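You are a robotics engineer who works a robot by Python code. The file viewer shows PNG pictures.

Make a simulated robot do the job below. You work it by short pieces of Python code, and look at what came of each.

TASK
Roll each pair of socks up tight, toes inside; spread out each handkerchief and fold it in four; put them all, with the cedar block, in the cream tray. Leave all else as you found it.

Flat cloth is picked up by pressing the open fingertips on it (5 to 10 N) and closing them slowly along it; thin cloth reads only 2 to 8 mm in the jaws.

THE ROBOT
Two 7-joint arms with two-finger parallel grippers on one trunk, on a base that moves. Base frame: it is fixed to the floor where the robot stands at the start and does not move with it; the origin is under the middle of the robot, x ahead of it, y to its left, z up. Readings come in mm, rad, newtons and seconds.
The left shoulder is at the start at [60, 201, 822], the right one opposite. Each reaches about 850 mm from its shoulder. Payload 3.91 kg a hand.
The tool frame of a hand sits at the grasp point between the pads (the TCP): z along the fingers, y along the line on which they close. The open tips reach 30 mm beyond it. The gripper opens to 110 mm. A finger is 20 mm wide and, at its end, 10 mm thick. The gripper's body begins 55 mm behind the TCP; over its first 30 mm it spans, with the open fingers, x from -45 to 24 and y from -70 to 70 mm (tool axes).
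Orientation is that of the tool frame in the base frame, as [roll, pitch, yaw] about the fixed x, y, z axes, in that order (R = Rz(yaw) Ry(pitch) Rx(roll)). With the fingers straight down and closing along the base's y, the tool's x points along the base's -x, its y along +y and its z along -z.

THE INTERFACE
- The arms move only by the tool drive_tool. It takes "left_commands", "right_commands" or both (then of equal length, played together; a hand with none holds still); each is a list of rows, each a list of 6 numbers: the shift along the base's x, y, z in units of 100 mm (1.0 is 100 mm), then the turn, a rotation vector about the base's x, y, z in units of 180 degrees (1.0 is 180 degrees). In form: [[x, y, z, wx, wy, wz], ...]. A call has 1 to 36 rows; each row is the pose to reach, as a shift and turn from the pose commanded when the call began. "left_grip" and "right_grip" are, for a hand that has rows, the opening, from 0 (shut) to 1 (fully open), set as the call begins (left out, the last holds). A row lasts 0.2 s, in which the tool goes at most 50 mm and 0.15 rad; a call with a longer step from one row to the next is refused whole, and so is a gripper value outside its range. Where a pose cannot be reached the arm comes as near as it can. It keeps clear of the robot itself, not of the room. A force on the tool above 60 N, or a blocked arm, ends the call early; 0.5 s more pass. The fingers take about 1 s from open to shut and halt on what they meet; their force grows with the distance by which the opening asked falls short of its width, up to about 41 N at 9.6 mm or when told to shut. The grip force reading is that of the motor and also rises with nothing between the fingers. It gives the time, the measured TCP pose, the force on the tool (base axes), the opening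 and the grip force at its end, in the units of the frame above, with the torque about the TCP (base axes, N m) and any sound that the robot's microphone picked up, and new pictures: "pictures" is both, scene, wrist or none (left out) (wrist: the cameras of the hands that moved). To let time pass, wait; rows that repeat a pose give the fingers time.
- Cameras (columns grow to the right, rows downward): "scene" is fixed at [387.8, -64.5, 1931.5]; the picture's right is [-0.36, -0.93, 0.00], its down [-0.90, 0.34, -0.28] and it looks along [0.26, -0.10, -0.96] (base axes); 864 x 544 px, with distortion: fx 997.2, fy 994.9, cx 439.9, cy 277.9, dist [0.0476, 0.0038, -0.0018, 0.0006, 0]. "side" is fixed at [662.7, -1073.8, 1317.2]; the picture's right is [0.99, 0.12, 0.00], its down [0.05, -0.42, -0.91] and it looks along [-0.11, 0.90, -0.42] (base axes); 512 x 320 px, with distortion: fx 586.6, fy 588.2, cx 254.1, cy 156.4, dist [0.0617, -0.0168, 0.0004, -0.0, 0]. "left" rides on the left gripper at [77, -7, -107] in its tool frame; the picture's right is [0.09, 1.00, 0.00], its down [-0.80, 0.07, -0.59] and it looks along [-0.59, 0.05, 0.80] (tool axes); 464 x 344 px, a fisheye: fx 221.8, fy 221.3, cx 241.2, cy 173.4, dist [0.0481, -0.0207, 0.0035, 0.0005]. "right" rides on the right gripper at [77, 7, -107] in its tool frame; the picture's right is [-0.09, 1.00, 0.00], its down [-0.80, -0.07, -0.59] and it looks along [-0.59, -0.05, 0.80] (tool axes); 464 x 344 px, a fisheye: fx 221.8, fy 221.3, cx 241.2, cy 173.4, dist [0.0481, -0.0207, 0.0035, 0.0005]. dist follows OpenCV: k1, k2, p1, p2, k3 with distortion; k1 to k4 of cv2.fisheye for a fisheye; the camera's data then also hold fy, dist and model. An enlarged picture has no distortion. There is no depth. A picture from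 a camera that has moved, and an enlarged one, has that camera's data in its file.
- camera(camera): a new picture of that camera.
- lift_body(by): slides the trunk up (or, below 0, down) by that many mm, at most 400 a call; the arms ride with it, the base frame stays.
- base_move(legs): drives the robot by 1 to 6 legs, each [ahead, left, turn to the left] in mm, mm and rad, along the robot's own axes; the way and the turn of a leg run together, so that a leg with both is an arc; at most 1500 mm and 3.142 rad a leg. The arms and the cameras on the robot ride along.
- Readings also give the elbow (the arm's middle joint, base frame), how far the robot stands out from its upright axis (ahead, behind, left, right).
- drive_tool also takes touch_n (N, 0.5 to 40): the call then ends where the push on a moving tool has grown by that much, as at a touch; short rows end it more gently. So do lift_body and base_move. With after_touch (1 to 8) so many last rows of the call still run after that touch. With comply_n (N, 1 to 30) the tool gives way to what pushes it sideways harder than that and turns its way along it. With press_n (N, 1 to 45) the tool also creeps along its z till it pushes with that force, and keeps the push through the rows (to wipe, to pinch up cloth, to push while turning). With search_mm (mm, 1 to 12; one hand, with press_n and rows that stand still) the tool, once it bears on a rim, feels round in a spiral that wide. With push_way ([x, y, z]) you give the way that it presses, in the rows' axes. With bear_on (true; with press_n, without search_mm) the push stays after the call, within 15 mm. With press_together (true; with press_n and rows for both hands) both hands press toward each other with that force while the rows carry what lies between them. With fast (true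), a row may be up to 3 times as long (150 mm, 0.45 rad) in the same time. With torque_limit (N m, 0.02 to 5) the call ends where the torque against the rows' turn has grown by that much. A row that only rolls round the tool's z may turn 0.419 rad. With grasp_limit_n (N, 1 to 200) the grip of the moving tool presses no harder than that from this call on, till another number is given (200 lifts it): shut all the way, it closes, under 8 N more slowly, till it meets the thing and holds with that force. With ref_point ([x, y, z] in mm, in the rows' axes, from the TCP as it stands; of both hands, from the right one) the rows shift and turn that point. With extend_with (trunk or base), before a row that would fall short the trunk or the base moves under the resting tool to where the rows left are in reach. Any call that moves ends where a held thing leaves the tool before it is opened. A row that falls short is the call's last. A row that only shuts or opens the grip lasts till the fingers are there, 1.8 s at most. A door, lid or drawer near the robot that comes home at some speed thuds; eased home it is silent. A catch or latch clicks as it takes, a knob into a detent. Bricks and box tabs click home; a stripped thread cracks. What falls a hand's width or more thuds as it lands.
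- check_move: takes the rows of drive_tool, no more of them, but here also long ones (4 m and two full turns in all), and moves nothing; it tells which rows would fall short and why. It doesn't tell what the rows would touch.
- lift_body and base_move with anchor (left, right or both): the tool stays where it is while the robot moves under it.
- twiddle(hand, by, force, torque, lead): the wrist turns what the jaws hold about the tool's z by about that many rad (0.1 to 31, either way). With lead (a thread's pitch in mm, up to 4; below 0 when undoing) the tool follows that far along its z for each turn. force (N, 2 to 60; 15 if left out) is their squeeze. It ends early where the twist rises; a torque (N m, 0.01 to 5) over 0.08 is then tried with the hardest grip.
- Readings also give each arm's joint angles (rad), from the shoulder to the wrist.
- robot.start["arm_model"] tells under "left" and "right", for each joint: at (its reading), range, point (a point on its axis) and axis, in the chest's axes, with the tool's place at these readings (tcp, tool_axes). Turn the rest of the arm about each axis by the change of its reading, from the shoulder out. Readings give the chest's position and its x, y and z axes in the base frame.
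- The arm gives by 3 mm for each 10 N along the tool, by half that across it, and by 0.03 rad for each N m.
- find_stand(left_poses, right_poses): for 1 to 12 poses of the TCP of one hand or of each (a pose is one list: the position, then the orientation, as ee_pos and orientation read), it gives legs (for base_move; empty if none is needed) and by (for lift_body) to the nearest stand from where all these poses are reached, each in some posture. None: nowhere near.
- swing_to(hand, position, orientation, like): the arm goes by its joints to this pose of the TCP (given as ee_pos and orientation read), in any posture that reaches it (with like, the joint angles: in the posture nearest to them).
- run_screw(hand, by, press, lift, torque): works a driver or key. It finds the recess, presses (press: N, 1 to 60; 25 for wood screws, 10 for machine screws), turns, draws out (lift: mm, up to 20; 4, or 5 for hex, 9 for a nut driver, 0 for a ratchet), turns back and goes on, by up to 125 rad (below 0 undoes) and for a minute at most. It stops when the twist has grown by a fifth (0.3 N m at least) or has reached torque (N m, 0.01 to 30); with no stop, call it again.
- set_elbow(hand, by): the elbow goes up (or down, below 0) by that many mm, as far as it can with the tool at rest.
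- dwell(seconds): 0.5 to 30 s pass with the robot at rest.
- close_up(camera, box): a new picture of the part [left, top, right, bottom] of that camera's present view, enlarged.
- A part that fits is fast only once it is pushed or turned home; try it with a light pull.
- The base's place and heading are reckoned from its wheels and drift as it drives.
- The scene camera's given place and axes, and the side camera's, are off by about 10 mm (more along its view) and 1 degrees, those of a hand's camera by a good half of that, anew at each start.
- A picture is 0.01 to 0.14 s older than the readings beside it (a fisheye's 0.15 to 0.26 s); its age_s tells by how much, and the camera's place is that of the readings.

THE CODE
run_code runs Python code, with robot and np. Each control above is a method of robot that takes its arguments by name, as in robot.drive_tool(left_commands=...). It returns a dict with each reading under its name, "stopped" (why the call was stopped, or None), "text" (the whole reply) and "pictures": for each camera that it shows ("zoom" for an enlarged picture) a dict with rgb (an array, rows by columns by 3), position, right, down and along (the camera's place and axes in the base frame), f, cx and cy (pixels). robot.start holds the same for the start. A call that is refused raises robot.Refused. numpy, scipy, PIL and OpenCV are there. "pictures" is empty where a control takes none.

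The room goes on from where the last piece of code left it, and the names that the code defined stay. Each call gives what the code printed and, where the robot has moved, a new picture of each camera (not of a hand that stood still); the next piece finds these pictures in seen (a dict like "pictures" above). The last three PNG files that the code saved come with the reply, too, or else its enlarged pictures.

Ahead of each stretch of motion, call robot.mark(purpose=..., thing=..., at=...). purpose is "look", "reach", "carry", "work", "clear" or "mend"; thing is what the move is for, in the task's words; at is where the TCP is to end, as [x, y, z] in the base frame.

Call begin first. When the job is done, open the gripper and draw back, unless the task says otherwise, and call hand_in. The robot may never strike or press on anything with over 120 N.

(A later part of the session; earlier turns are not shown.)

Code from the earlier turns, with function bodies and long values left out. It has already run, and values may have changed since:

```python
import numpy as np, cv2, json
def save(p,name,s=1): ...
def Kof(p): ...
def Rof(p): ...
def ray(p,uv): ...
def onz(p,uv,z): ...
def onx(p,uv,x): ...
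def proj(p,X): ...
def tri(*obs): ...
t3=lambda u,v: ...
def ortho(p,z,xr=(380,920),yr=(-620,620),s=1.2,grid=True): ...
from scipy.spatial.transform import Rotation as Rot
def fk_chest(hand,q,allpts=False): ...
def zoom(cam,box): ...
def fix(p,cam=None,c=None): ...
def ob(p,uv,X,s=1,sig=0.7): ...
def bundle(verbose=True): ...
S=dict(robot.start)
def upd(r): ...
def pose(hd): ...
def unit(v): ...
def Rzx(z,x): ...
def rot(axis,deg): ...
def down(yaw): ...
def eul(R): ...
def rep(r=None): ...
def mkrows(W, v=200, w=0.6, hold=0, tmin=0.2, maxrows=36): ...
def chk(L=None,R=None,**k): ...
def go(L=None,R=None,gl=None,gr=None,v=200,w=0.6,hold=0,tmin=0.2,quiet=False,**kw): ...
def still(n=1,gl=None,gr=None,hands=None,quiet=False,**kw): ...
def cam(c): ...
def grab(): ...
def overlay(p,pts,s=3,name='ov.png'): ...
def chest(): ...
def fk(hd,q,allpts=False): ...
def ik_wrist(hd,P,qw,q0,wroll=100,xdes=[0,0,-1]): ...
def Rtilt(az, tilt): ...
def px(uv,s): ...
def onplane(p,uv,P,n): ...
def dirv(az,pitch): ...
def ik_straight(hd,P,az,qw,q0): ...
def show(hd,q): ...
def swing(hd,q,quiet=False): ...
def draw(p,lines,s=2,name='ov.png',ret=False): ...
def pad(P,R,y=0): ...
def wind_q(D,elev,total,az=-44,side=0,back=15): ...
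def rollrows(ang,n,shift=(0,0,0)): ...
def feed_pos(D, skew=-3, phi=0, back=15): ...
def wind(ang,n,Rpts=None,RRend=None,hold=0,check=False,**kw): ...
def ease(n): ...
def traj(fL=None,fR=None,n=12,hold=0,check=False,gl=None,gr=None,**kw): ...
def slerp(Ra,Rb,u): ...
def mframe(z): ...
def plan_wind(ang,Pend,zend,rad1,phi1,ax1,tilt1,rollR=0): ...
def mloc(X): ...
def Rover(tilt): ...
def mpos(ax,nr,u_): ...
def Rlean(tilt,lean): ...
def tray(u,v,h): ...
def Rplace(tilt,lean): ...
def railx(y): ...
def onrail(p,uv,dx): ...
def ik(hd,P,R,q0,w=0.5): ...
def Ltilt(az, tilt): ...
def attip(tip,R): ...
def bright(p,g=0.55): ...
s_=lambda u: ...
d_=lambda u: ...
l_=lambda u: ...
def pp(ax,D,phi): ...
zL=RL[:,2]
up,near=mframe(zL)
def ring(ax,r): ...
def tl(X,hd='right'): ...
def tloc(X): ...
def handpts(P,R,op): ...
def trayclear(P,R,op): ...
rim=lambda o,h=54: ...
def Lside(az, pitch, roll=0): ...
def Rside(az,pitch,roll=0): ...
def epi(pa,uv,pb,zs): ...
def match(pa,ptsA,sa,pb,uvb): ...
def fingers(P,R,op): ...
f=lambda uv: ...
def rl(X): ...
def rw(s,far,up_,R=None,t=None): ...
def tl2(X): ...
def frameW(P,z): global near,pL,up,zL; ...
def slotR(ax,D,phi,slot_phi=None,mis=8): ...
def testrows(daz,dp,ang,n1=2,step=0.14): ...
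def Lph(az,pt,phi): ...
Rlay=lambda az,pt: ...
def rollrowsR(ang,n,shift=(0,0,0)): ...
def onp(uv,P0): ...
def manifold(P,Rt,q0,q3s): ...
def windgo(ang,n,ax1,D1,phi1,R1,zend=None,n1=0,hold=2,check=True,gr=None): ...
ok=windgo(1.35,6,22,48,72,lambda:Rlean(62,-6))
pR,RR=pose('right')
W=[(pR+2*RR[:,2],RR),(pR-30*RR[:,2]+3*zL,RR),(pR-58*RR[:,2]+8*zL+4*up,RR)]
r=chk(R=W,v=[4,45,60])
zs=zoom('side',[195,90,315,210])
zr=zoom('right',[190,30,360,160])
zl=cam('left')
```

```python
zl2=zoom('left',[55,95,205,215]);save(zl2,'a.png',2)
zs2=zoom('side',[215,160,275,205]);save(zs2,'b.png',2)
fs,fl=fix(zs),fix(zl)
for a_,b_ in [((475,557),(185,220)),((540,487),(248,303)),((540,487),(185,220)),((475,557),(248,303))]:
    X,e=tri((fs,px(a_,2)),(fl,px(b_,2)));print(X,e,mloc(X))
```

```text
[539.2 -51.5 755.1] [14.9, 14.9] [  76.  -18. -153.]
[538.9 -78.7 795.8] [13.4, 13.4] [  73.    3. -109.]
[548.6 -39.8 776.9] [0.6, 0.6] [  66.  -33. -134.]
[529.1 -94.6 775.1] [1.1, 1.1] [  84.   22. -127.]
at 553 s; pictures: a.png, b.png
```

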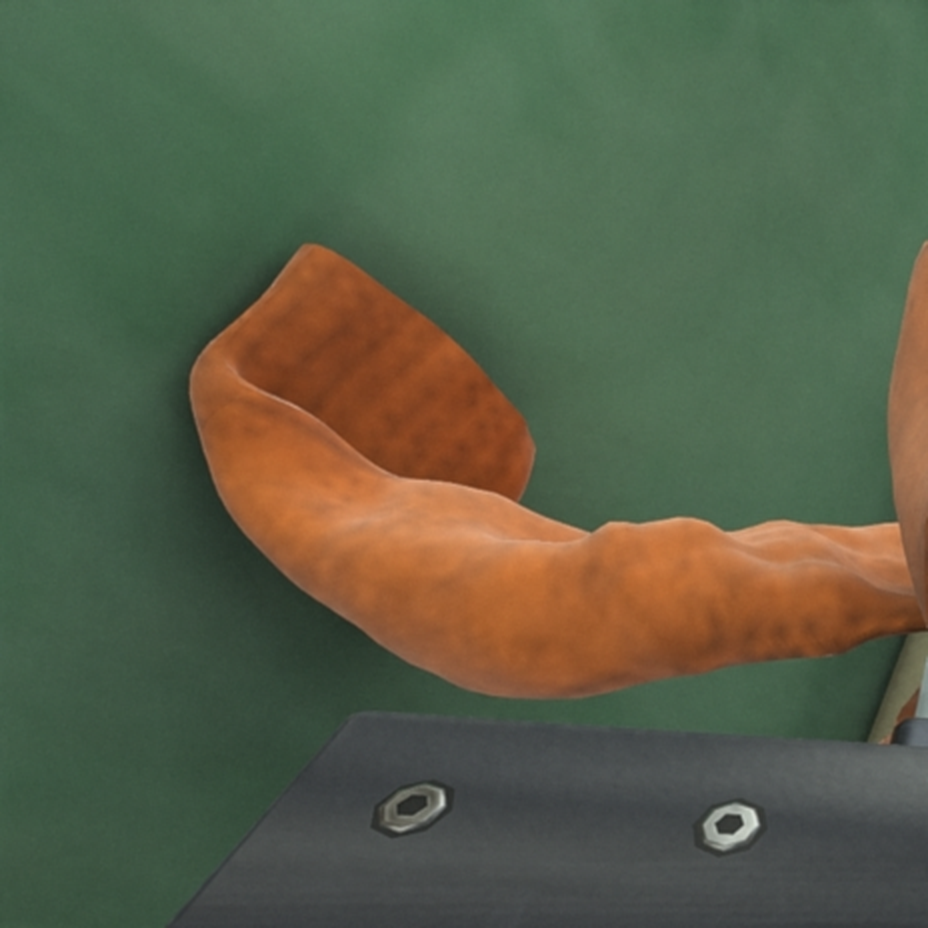

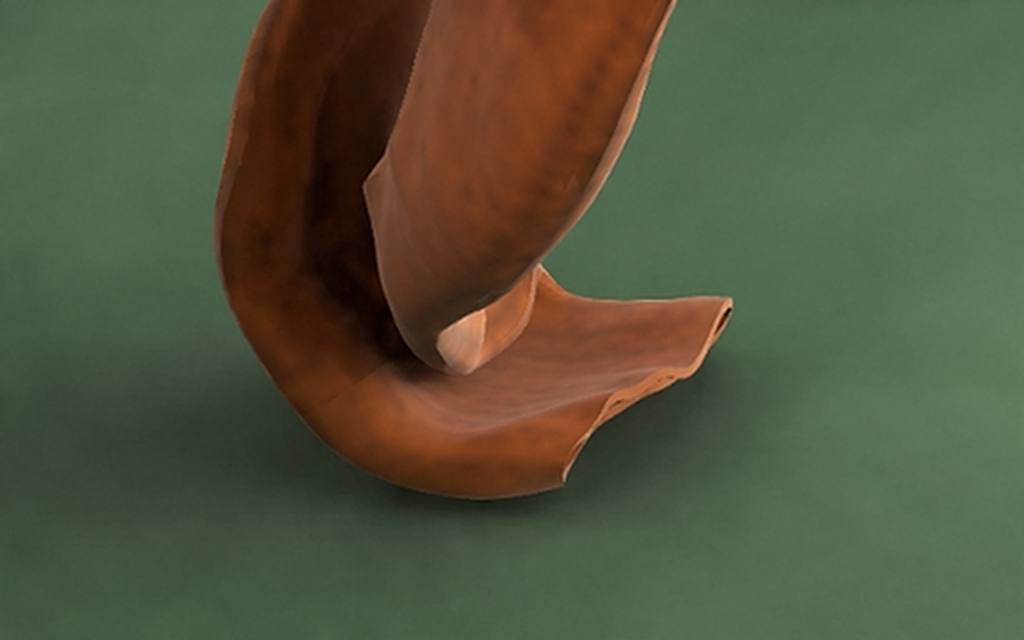

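```python
P_,R_=pose('left')
def reaim(R,z):
    z=unit(z);c=np.cross(R[:,2],z);return Rot.from_rotvec(c/np.linalg.norm(c)*np.arccos(R[:,2]@z)).as_matrix()@R
qw=np.array([1.94,0,2.74])
for P,az in [((527,-62,1020),-47),((525,-55,1122),-56)]:
    qs=ik_straight('left',np.array(P,float),az,qw,np.array(S['left_joint angles']));p,R=fk('left',qs);print(qs.round(2),p.round(0),np.degrees(np.arcsin(R[2,2])).round(1),R[:,0].round(2))
WL=[(np.array([527,-62,1020.]),reaim(R_,dirv(-47,-15))),(np.array([525,-55,1122.]),reaim(R_,dirv(-56,-2)))]
pR,RR=pose('right');Rw=Rside(108,0)
WR=[(np.array([530,-225,990.]),slerp(RR,Rw,0.5)),(np.array([590,-215,1020.]),Rw)]
r=chk(L=WL,R=WR,v=130,w=0.7)
```

```text
[ 1.5  -0.21  2.29  1.95  1.94  0.    2.74] [ 527.  -62. 1020.] -15.3 [ 0.72  0.69 -0.05]
[ 1.66 -0.09  2.52  1.82  1.94  0.    2.74] [ 524.  -55. 1122.] -3.0 [ 0.76  0.64 -0.14]
19 rows: right hand would fall short: row 14, 15, 16, 17, 18, 19 (row 14: joint 3, 7 at its end (1 is at the shoulder); short by 11.0 mm and 0.175 rad; another posture of the arm reaches the last pose; with extend_with the robot looks for a place from which the rows are in reach)
at 553 s; pictures: scene, side
```

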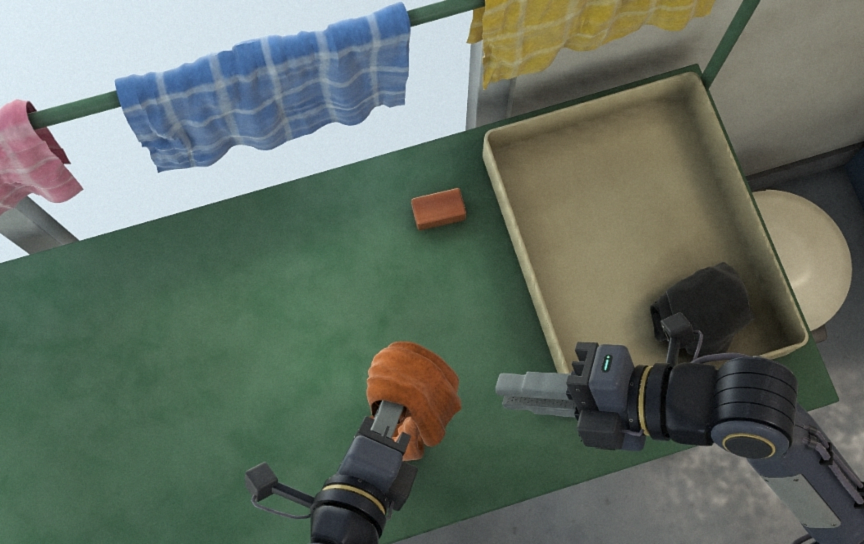

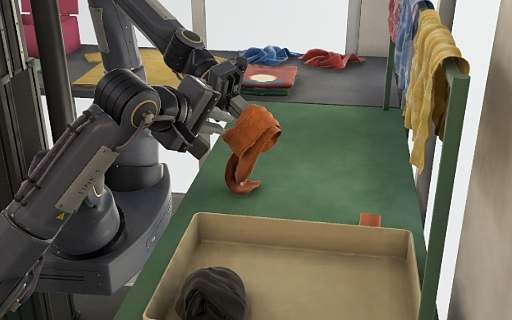

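```python
print(S['right_elbow'])
pR,RR=pose('right')
z=RR[:,2];print(np.degrees(np.arctan2(z[1],z[0])),np.degrees(np.arcsin(z[2])))
R0=Rside(np.degrees(np.arctan2(z[1],z[0])),np.degrees(np.arcsin(z[2])));print('roll',np.degrees(Rot.from_matrix(R0.T@RR).as_rotvec()))
WR=[(np.array([510,-225,990.]),Rside(72,-18,190)),(np.array([545,-225,1010.]),Rside(90,-8,275)),(np.array([590,-215,1020.]),Rside(108,0,360))]
r=chk(R=WR,v=130,w=0.7)
qq=np.array(S['right_joint angles'])
for P,R in WR:
    qq,e=ik('right',P,R,qq,w=2);print(qq.round(2),round(e,1))
```

```text
[220.0, -483.0, 837.0]
61.64493027044282 -25.834722936438677
roll [ -0.          -0.         112.32937614]
36 rows: right hand would fall short: row 28, 29, 30, 31, 32, 33, 34, 35, 36 (row 28: joint 3, 7 at its end (1 is at the shoulder); short by 2.0 mm and 1.536 rad; another posture of the arm reaches the last pose; with extend_with the robot looks for a place from which the rows are in reach)
[ 1.58  1.01  2.16  1.68 -0.26  1.29 -0.68] 0.0
[1.35 0.85 1.75 1.39 0.17 1.52 0.4 ] 0.0
[0.93 0.87 1.35 1.03 0.41 1.86 1.79] 0.0
at 553 s; pictures: scene, side
```

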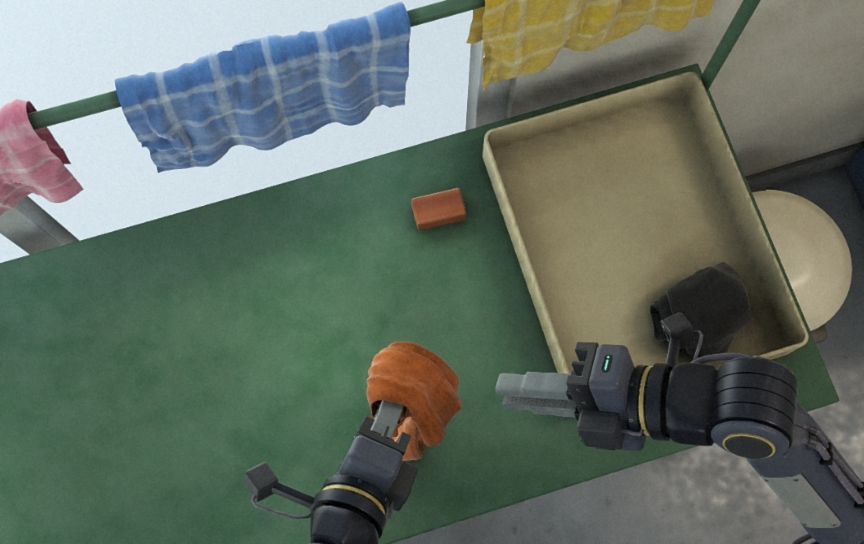

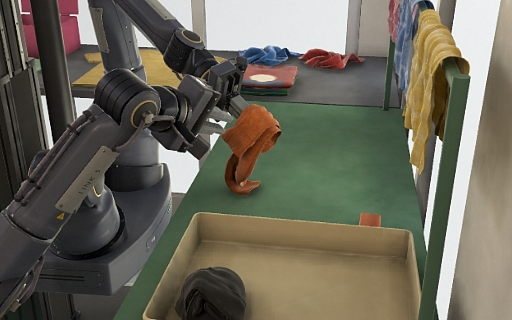

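```python
r=chk(L=WL[:1],v=100)
if 'every' in r['text']:
    robot.mark(purpose='mend',thing='orange socks',at=WL[0][0].tolist())
    go(L=WL[:1],v=100,hold=3)
    zs=zoom('side',[185,40,325,190]);save(zs,'b.png',2)
    zr=cam('right');save(zr,'a.png',2)
    zl=cam('left');save(zl,'c.png',2)
```

```text
6 rows: every row is in reach
t=555.0 stop=None
 L p=[527.2, -62.1, 1019.6] z=[0.66, -0.71, -0.26] x=[0.75, 0.65, 0.11] F=[0.9, 0.9, -0.5] open=3.6 gf=41.4 q=[1.38, -0.24, 2.15, 1.96, 1.94, 0.04, 2.58]
 R p=[487.9, -194.5, 967.4] z=[0.43, 0.79, -0.43] x=[0.73, -0.58, -0.34] F=[-1.1, -0.6, -0.8] open=13.2 gf=0.0 q=[1.49, 1.18, 2.42, 1.91, -0.71, 1.31, -1.51]
at 556 s; pictures: scene, left, side, b.png, a.png, c.png
```

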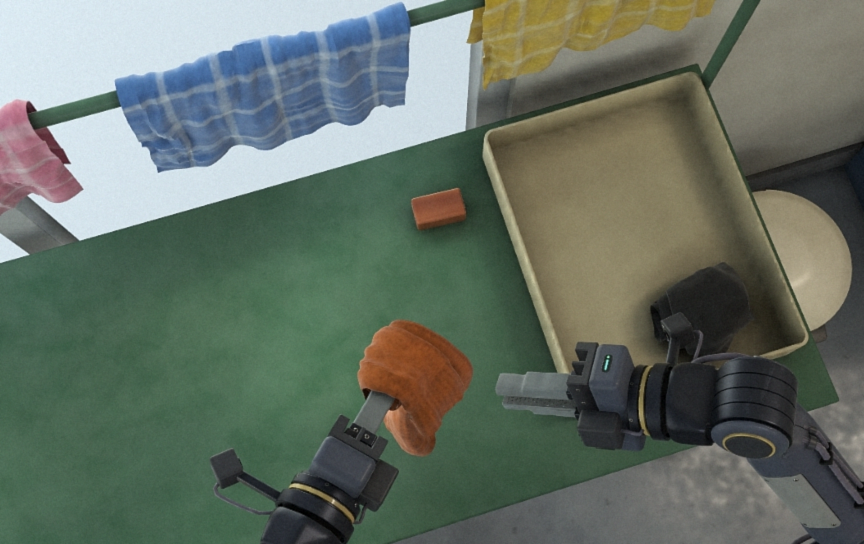

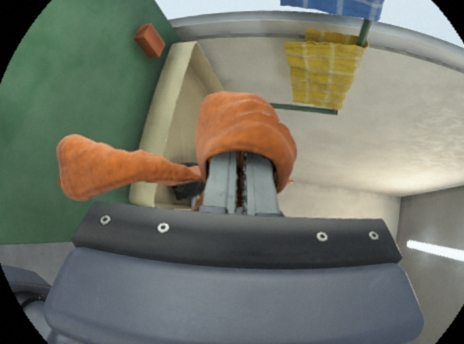

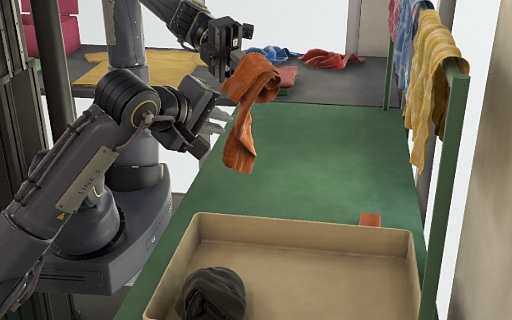

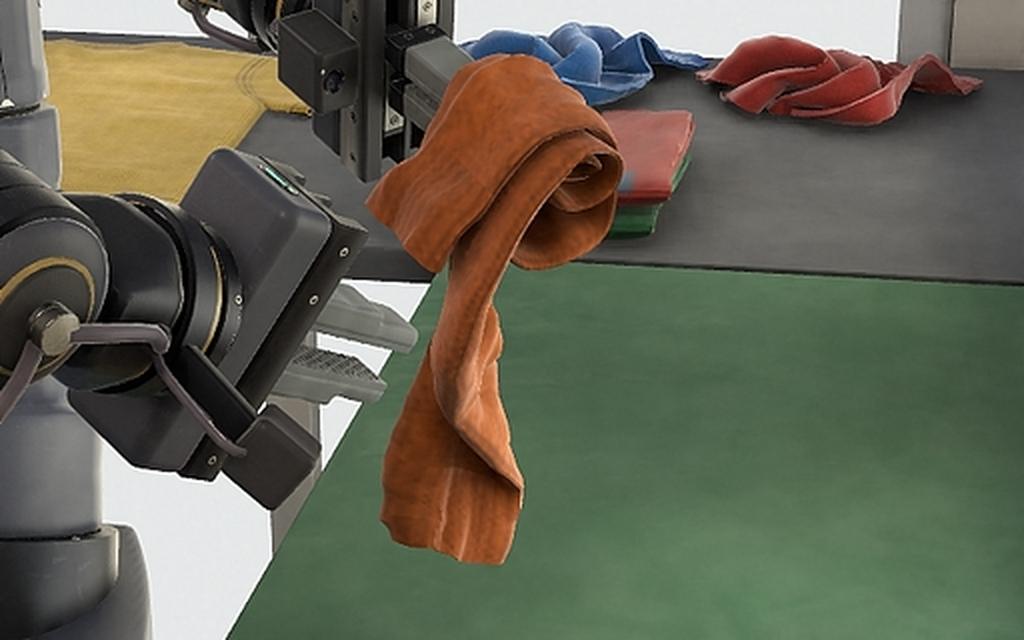

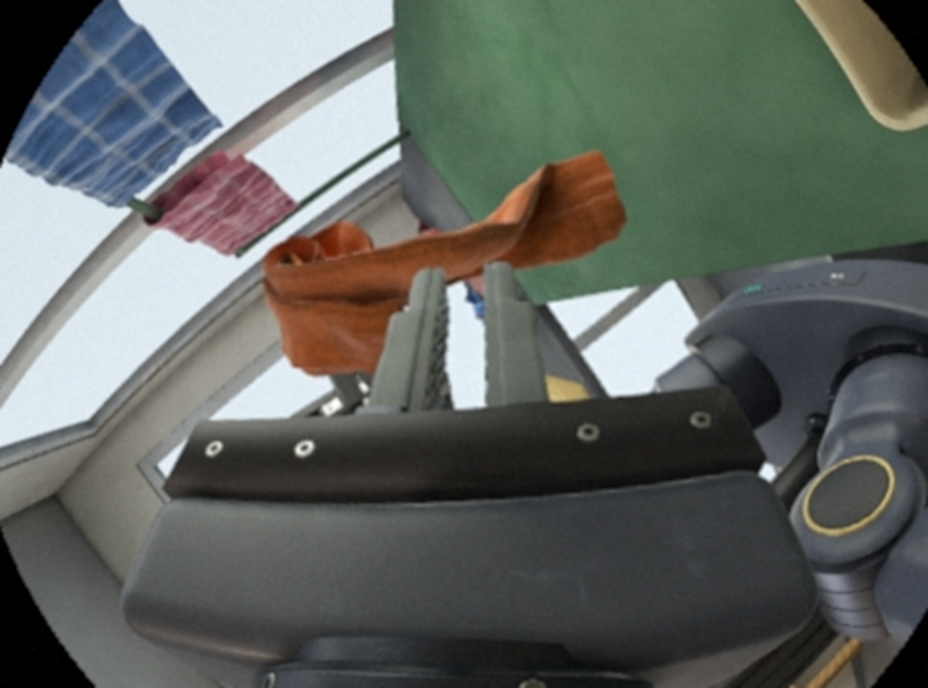

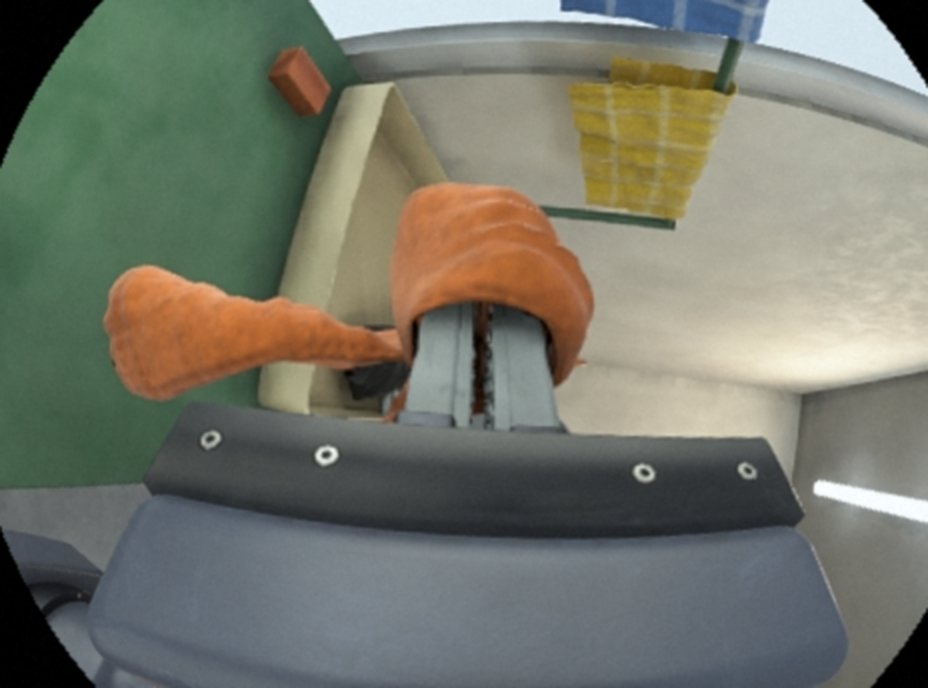

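```python
robot.mark(purpose='mend',thing='orange socks',at=[590,-200,1040])
r=upd(robot.set_elbow(hand='right',by=200));rep();print(S['right_elbow'])
P_,R_=pose('left')
WL=[(np.array([525,-55,1122.]),reaim(R_,dirv(-56,-2)))]
WR=[(np.array([520,-225,1000.]),Rside(75,-15,230))]
r=chk(L=WL,R=WR,v=130,w=0.72)
```

```text
t=558.5 stop=None
 L p=[526.3, -61.8, 1019.9] z=[0.66, -0.71, -0.26] x=[0.75, 0.66, 0.11] F=[0.8, 0.3, -0.5] open=3.6 gf=41.0 q=[1.36, -0.24, 2.13, 1.96, 1.95, 0.04, 2.58]
 R p=[487.8, -194.0, 967.3] z=[0.43, 0.79, -0.44] x=[0.73, -0.58, -0.35] F=[-0.9, -0.7, -1.1] open=13.2 gf=0.1 q=[2.16, 0.58, 2.22, 1.91, 0.2, 1.08, -2.38]
[91.0, -389.0, 1034.0]
16 rows: every row is in reach
at 559 s; pictures: scene, side
```

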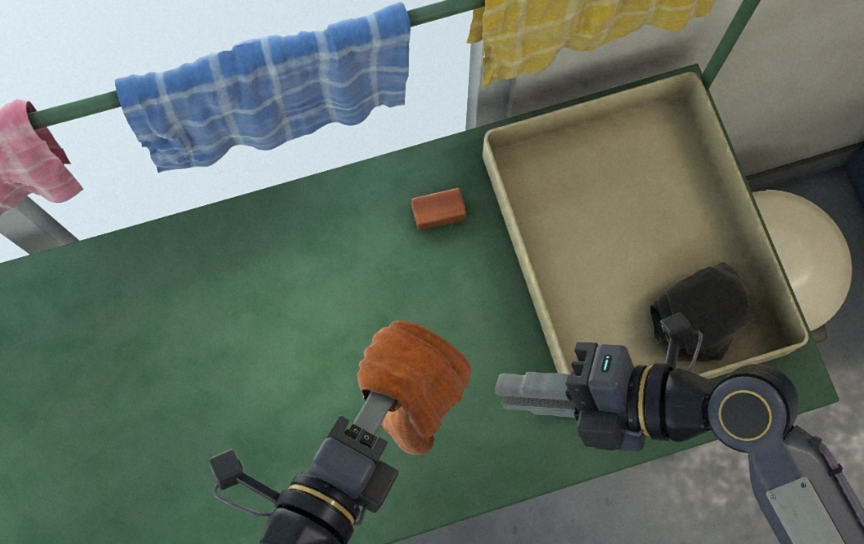

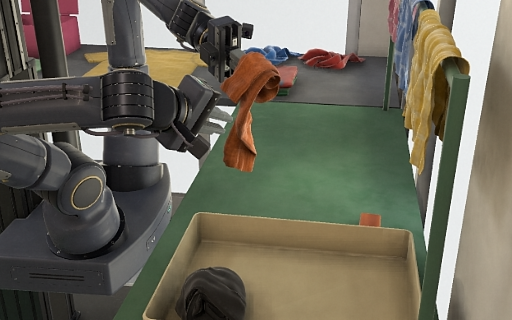

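```python
go(L=WL,R=WR,v=130,w=0.72,gr=60,quiet=True)
P_,R_=pose('left');frameW(P_,R_[:,2])
Rw=Rside(116,0,0)
Pw,_=attip(mpos(105,22,-75),Rw)
r=chk(R=[(Pw,Rw)],w=0.72)
if 'every' in r['text']:
    go(R=[(Pw,Rw)],w=0.72,hold=1);print(S['right_elbow'])
    zs=zoom('side',[175,0,325,150]);save(zs,'b.png',2)
    zr=cam('right');save(zr,'a.png',2)
    zl=cam('left');save(zl,'c.png',2)
else: rep()
```

```text
18 rows: every row is in reach
t=566.6 stop=None
 L p=[525.8, -55.5, 1121.3] z=[0.56, -0.83, -0.04] x=[0.83, 0.56, 0.09] F=[0.9, 0.7, -0.5] open=3.6 gf=41.0 q=[1.5, -0.11, 2.27, 1.81, 1.54, 0.18, 2.91]
 R p=[577.4, -179.4, 1042.2] z=[-0.44, 0.9, 0.0] x=[0.0, 0.0, 1.0] F=[-0.7, 0.3, -1.2] open=59.7 gf=0.1 q=[0.72, 0.68, 0.92, 1.04, 0.73, 2.01, 1.66]
[355.0, -368.0, 1020.0]
at 567 s; pictures: scene, right, left, side, b.png, a.png, c.png
```

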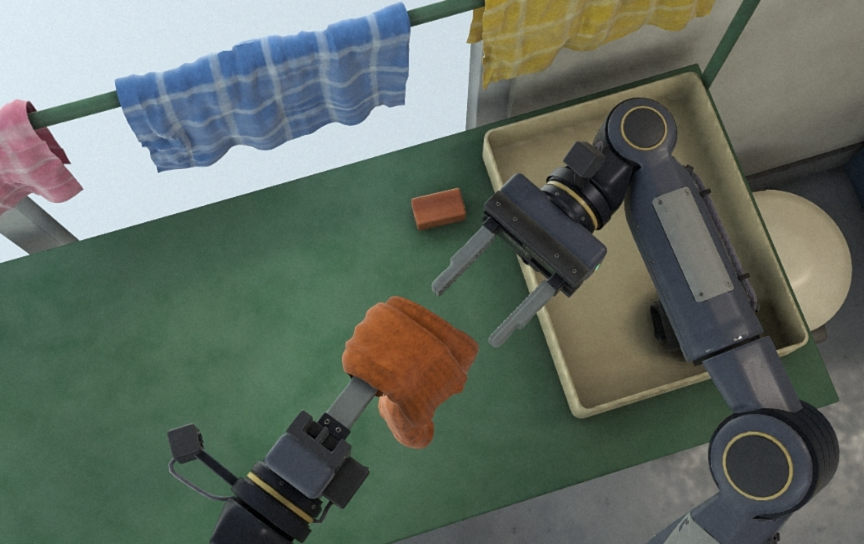

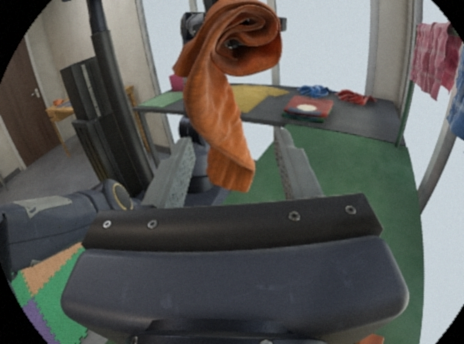

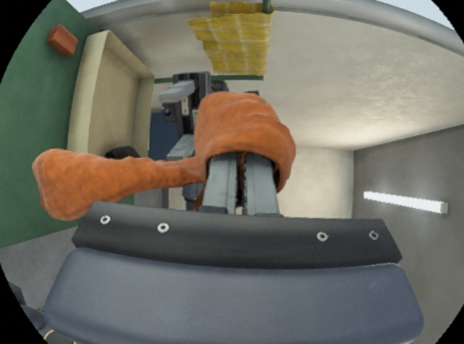

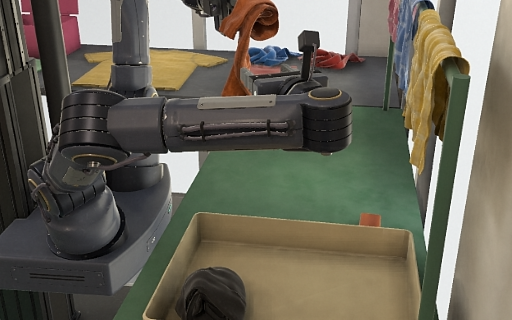

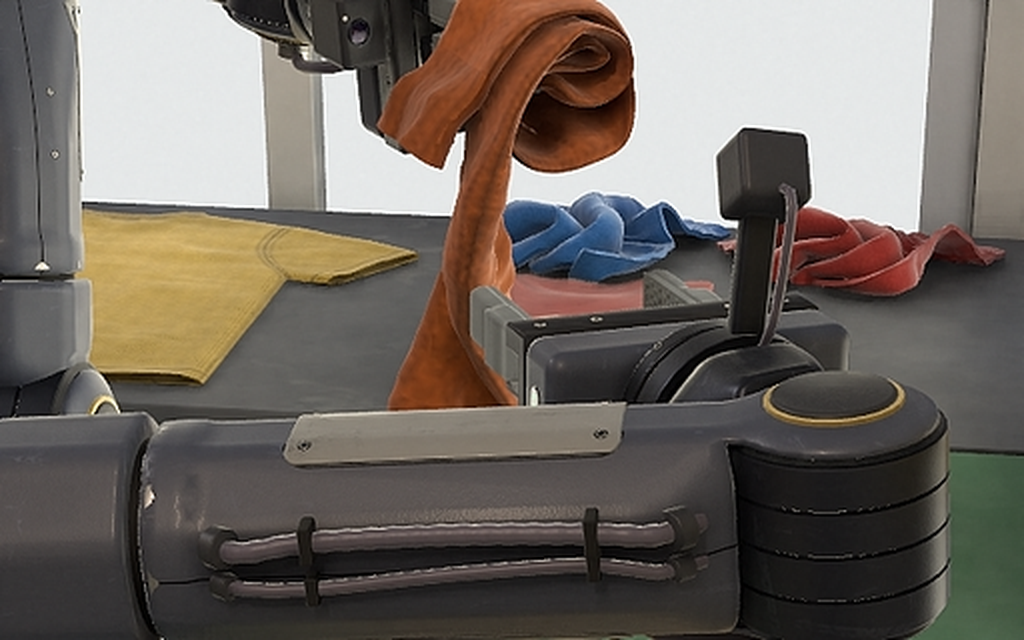

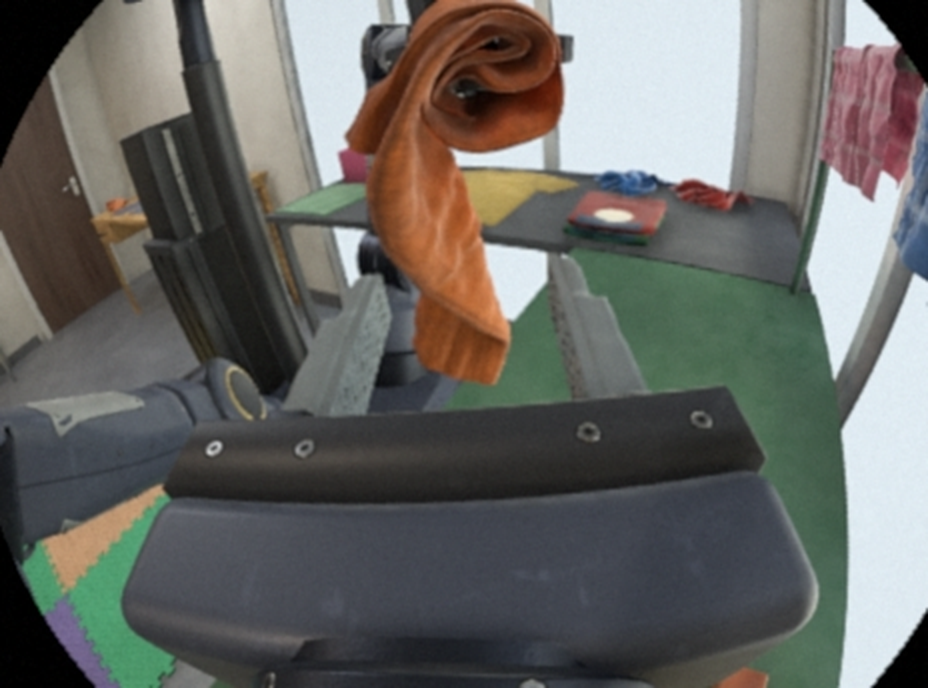

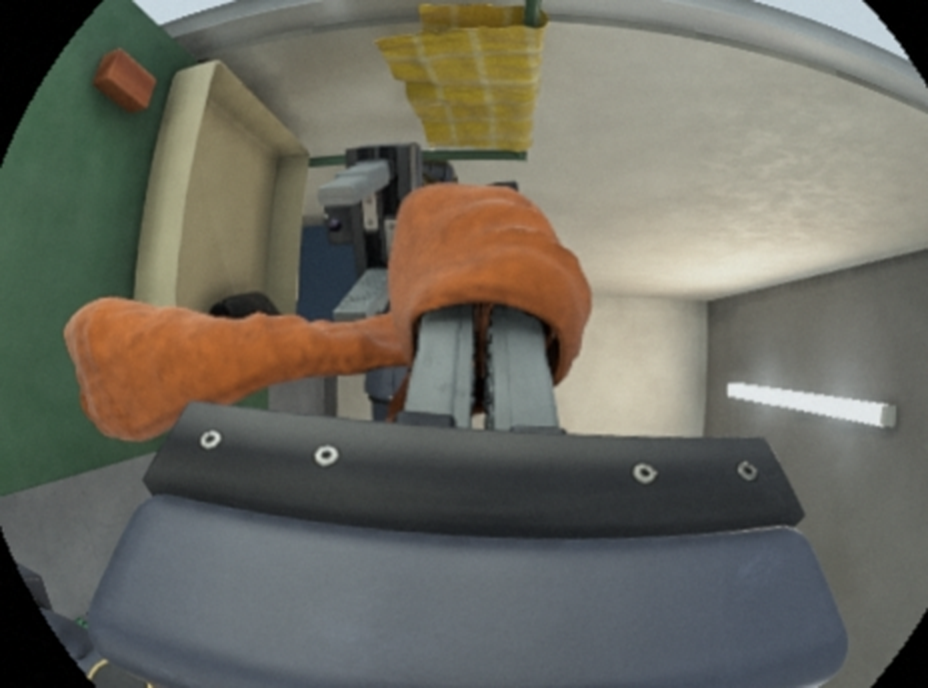

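```python
zr2=zoom('right',[160,0,300,200]);save(zr2,'a.png',2)
zl2=zoom('left',[25,120,215,240]);save(zl2,'b.png',2)
zc2=zoom('scene',[330,285,500,460])
lines=[[mpos(a,n,u) for a,n,u in [(70,0,0),(70,50,0),(70,50,-100),(70,0,-100),(70,0,0)]],[mpos(a,n,u) for a,n,u in [(0,0,-100),(0,50,-100),(0,50,-200),(0,0,-200),(0,0,-100)]]]
draw(zc2,[[mpos(-20,0,0),mpos(80,0,0)],[mpos(0,-30,0),mpos(0,70,0)]],1.3,'c.png')
fr,fl=fix(zr),fix(zl)
for a_,b_ in [((497,384),(70,335)),((420,362),(115,435)),((508,335),(110,300)),((415,300),(160,425))]:
    X,e=tri((fr,px(a_,2)),(fl,px(b_,2)));print(X,e,mloc(X))
```

```text
[528.5 -76.4 920.9] [2.9, 2.9] [  27.    9. -200.]
[478.2 -89.6 938. ] [2.8, 2.8] [   9.   58. -183.]
[541.  -71.8 960.6] [0.5, 0.5] [  28.   -4. -160.]
[485.  -82.8 982.2] [2.2, 2.2] [   5.   49. -139.]
at 567 s; pictures: a.png, b.png, c.png
```

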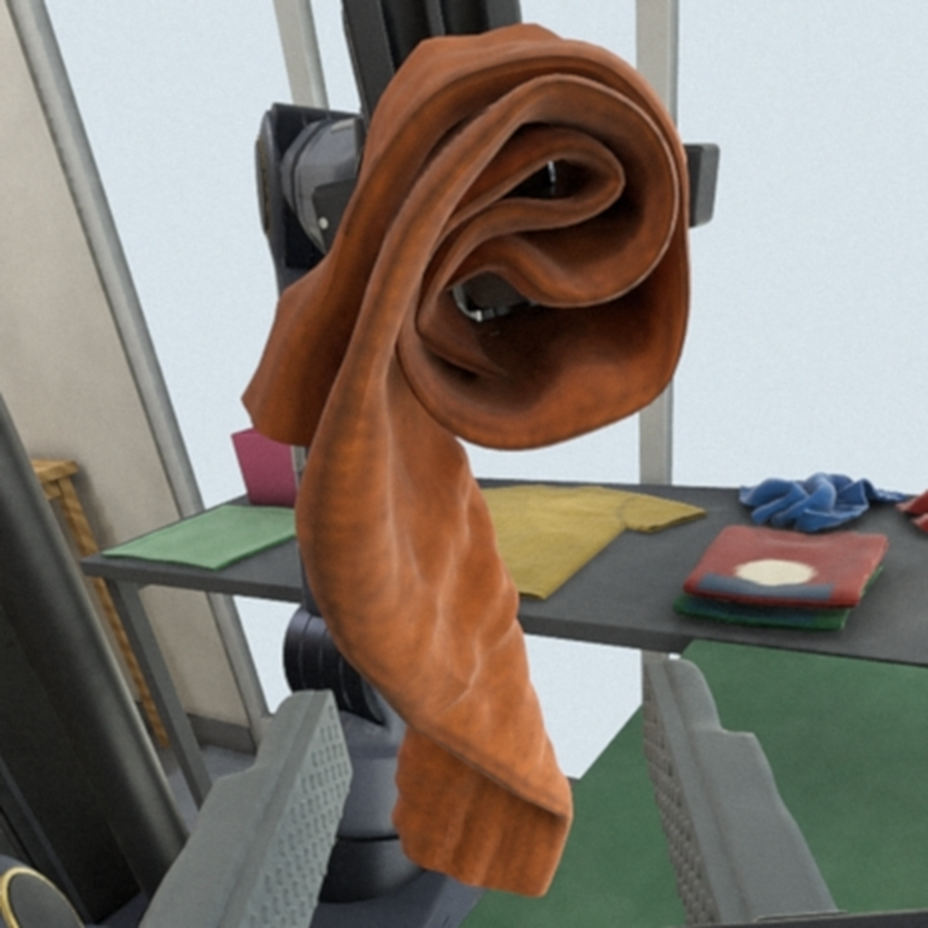

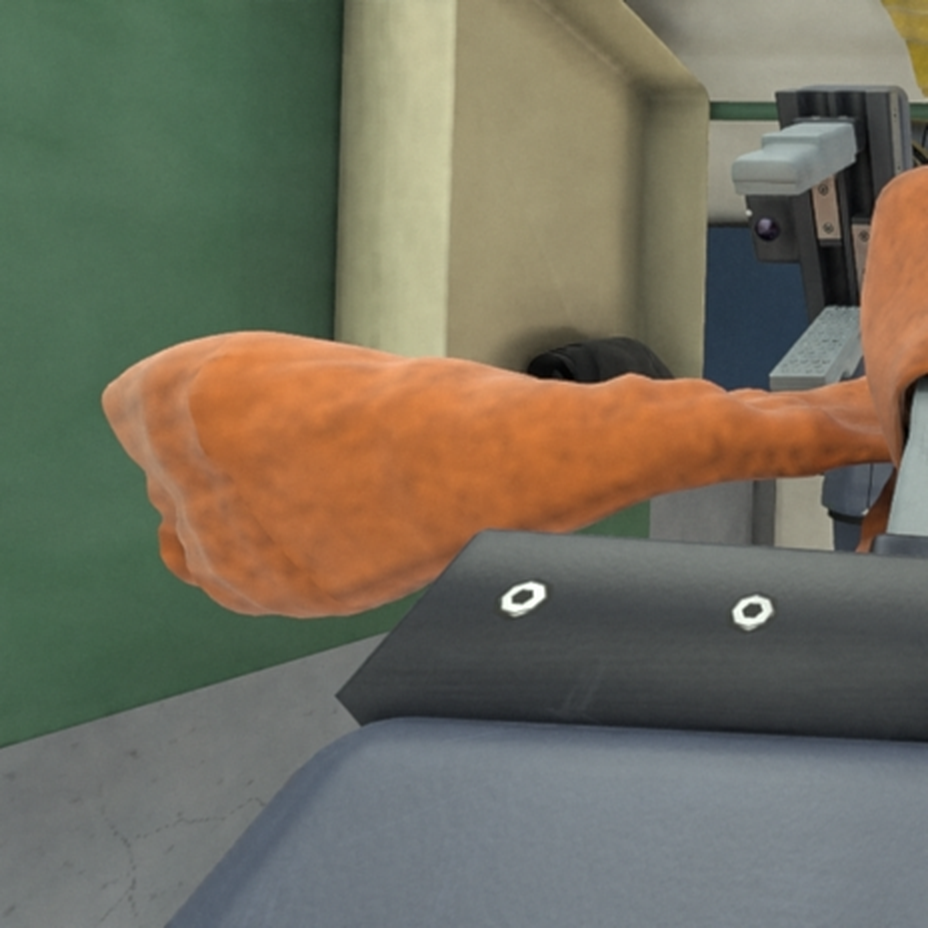

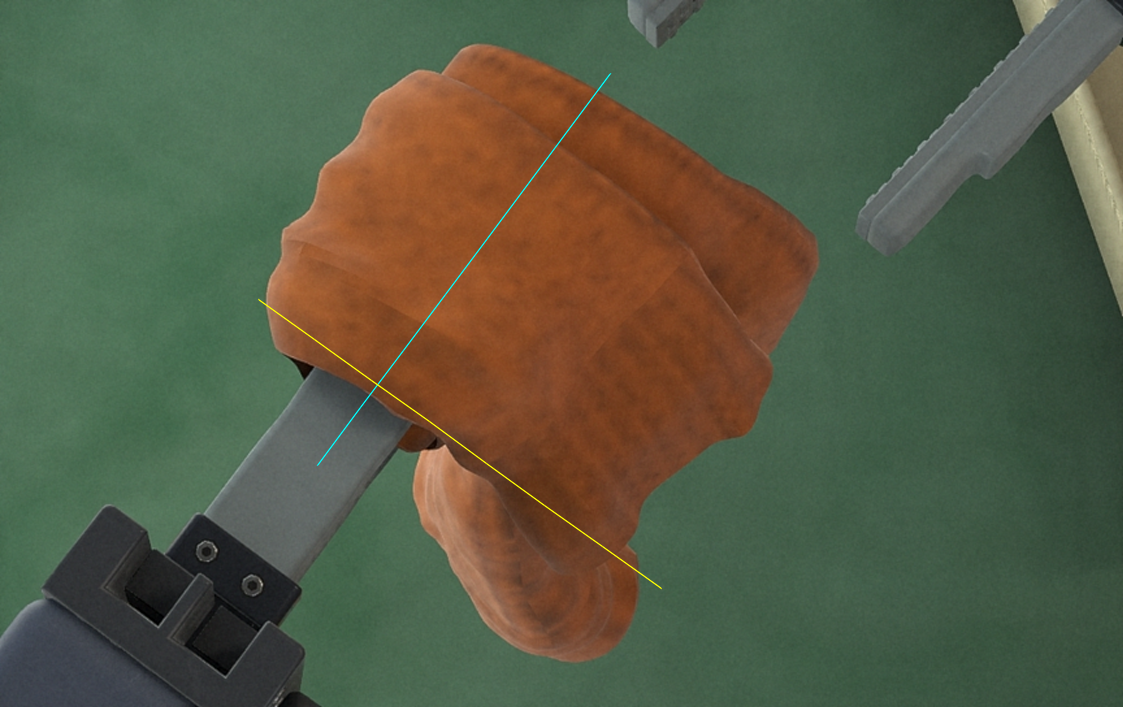

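```python
R1=Rside(106,0,0);P1,_=attip(mpos(-14,24,-76),R1)
W=[(P1-75*R1[:,2],Rside(109,0,0)),(P1,R1)]
r=chk(R=W,v=90)
if 'every' in r['text']:
    robot.mark(purpose='mend',thing='orange socks',at=P1.tolist())
    go(R=W,v=90,gr=50)
    R2=Rside(112,0,0);P2,_=attip(mpos(-30,22,-135),R2)
    go(R=[(P1+np.array([0,0,-4]),R1),(P2,R2)],gr=13,v=[8,45],hold=1)
    zr=cam('right');save(zr,'a.png',2)
    zl2=zoom('left',[10,110,215,250]);save(zl2,'b.png',2)
    zc2=zoom('scene',[330,285,500,460]);save(zc2,'c.png',1.3)
```

```text
9 rows: every row is in reach
t=568.8 stop=None
 L p=[526.0, -55.3, 1121.3] z=[0.56, -0.83, -0.04] x=[0.83, 0.56, 0.09] F=[1.2, 0.7, -0.5] open=3.6 gf=41.3 q=[1.5, -0.11, 2.27, 1.81, 1.54, 0.18, 2.91]
 R p=[504.3, -83.5, 1045.9] z=[-0.27, 0.96, -0.0] x=[-0.0, 0.0, 1.0] F=[-1.0, 0.2, -1.3] open=49.5 gf=0.1 q=[0.92, 0.3, 0.99, 1.62, 0.95, 1.68, 1.41]
t=572.0 stop=None
 L p=[525.7, -55.3, 1121.3] z=[0.56, -0.83, -0.04] x=[0.83, 0.56, 0.09] F=[1.0, 0.7, -0.6] open=3.6 gf=41.0 q=[1.5, -0.11, 2.27, 1.81, 1.54, 0.18, 2.9]
 R p=[498.5, -66.7, 987.1] z=[-0.37, 0.93, 0.0] x=[0.0, -0.0, 1.0] F=[-1.0, 0.0, -1.3] open=12.5 gf=0.0 q=[0.86, 0.44, 0.97, 1.7, 0.82, 1.62, 1.3]
at 573 s; pictures: scene, right, side, a.png, b.png, c.png
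```

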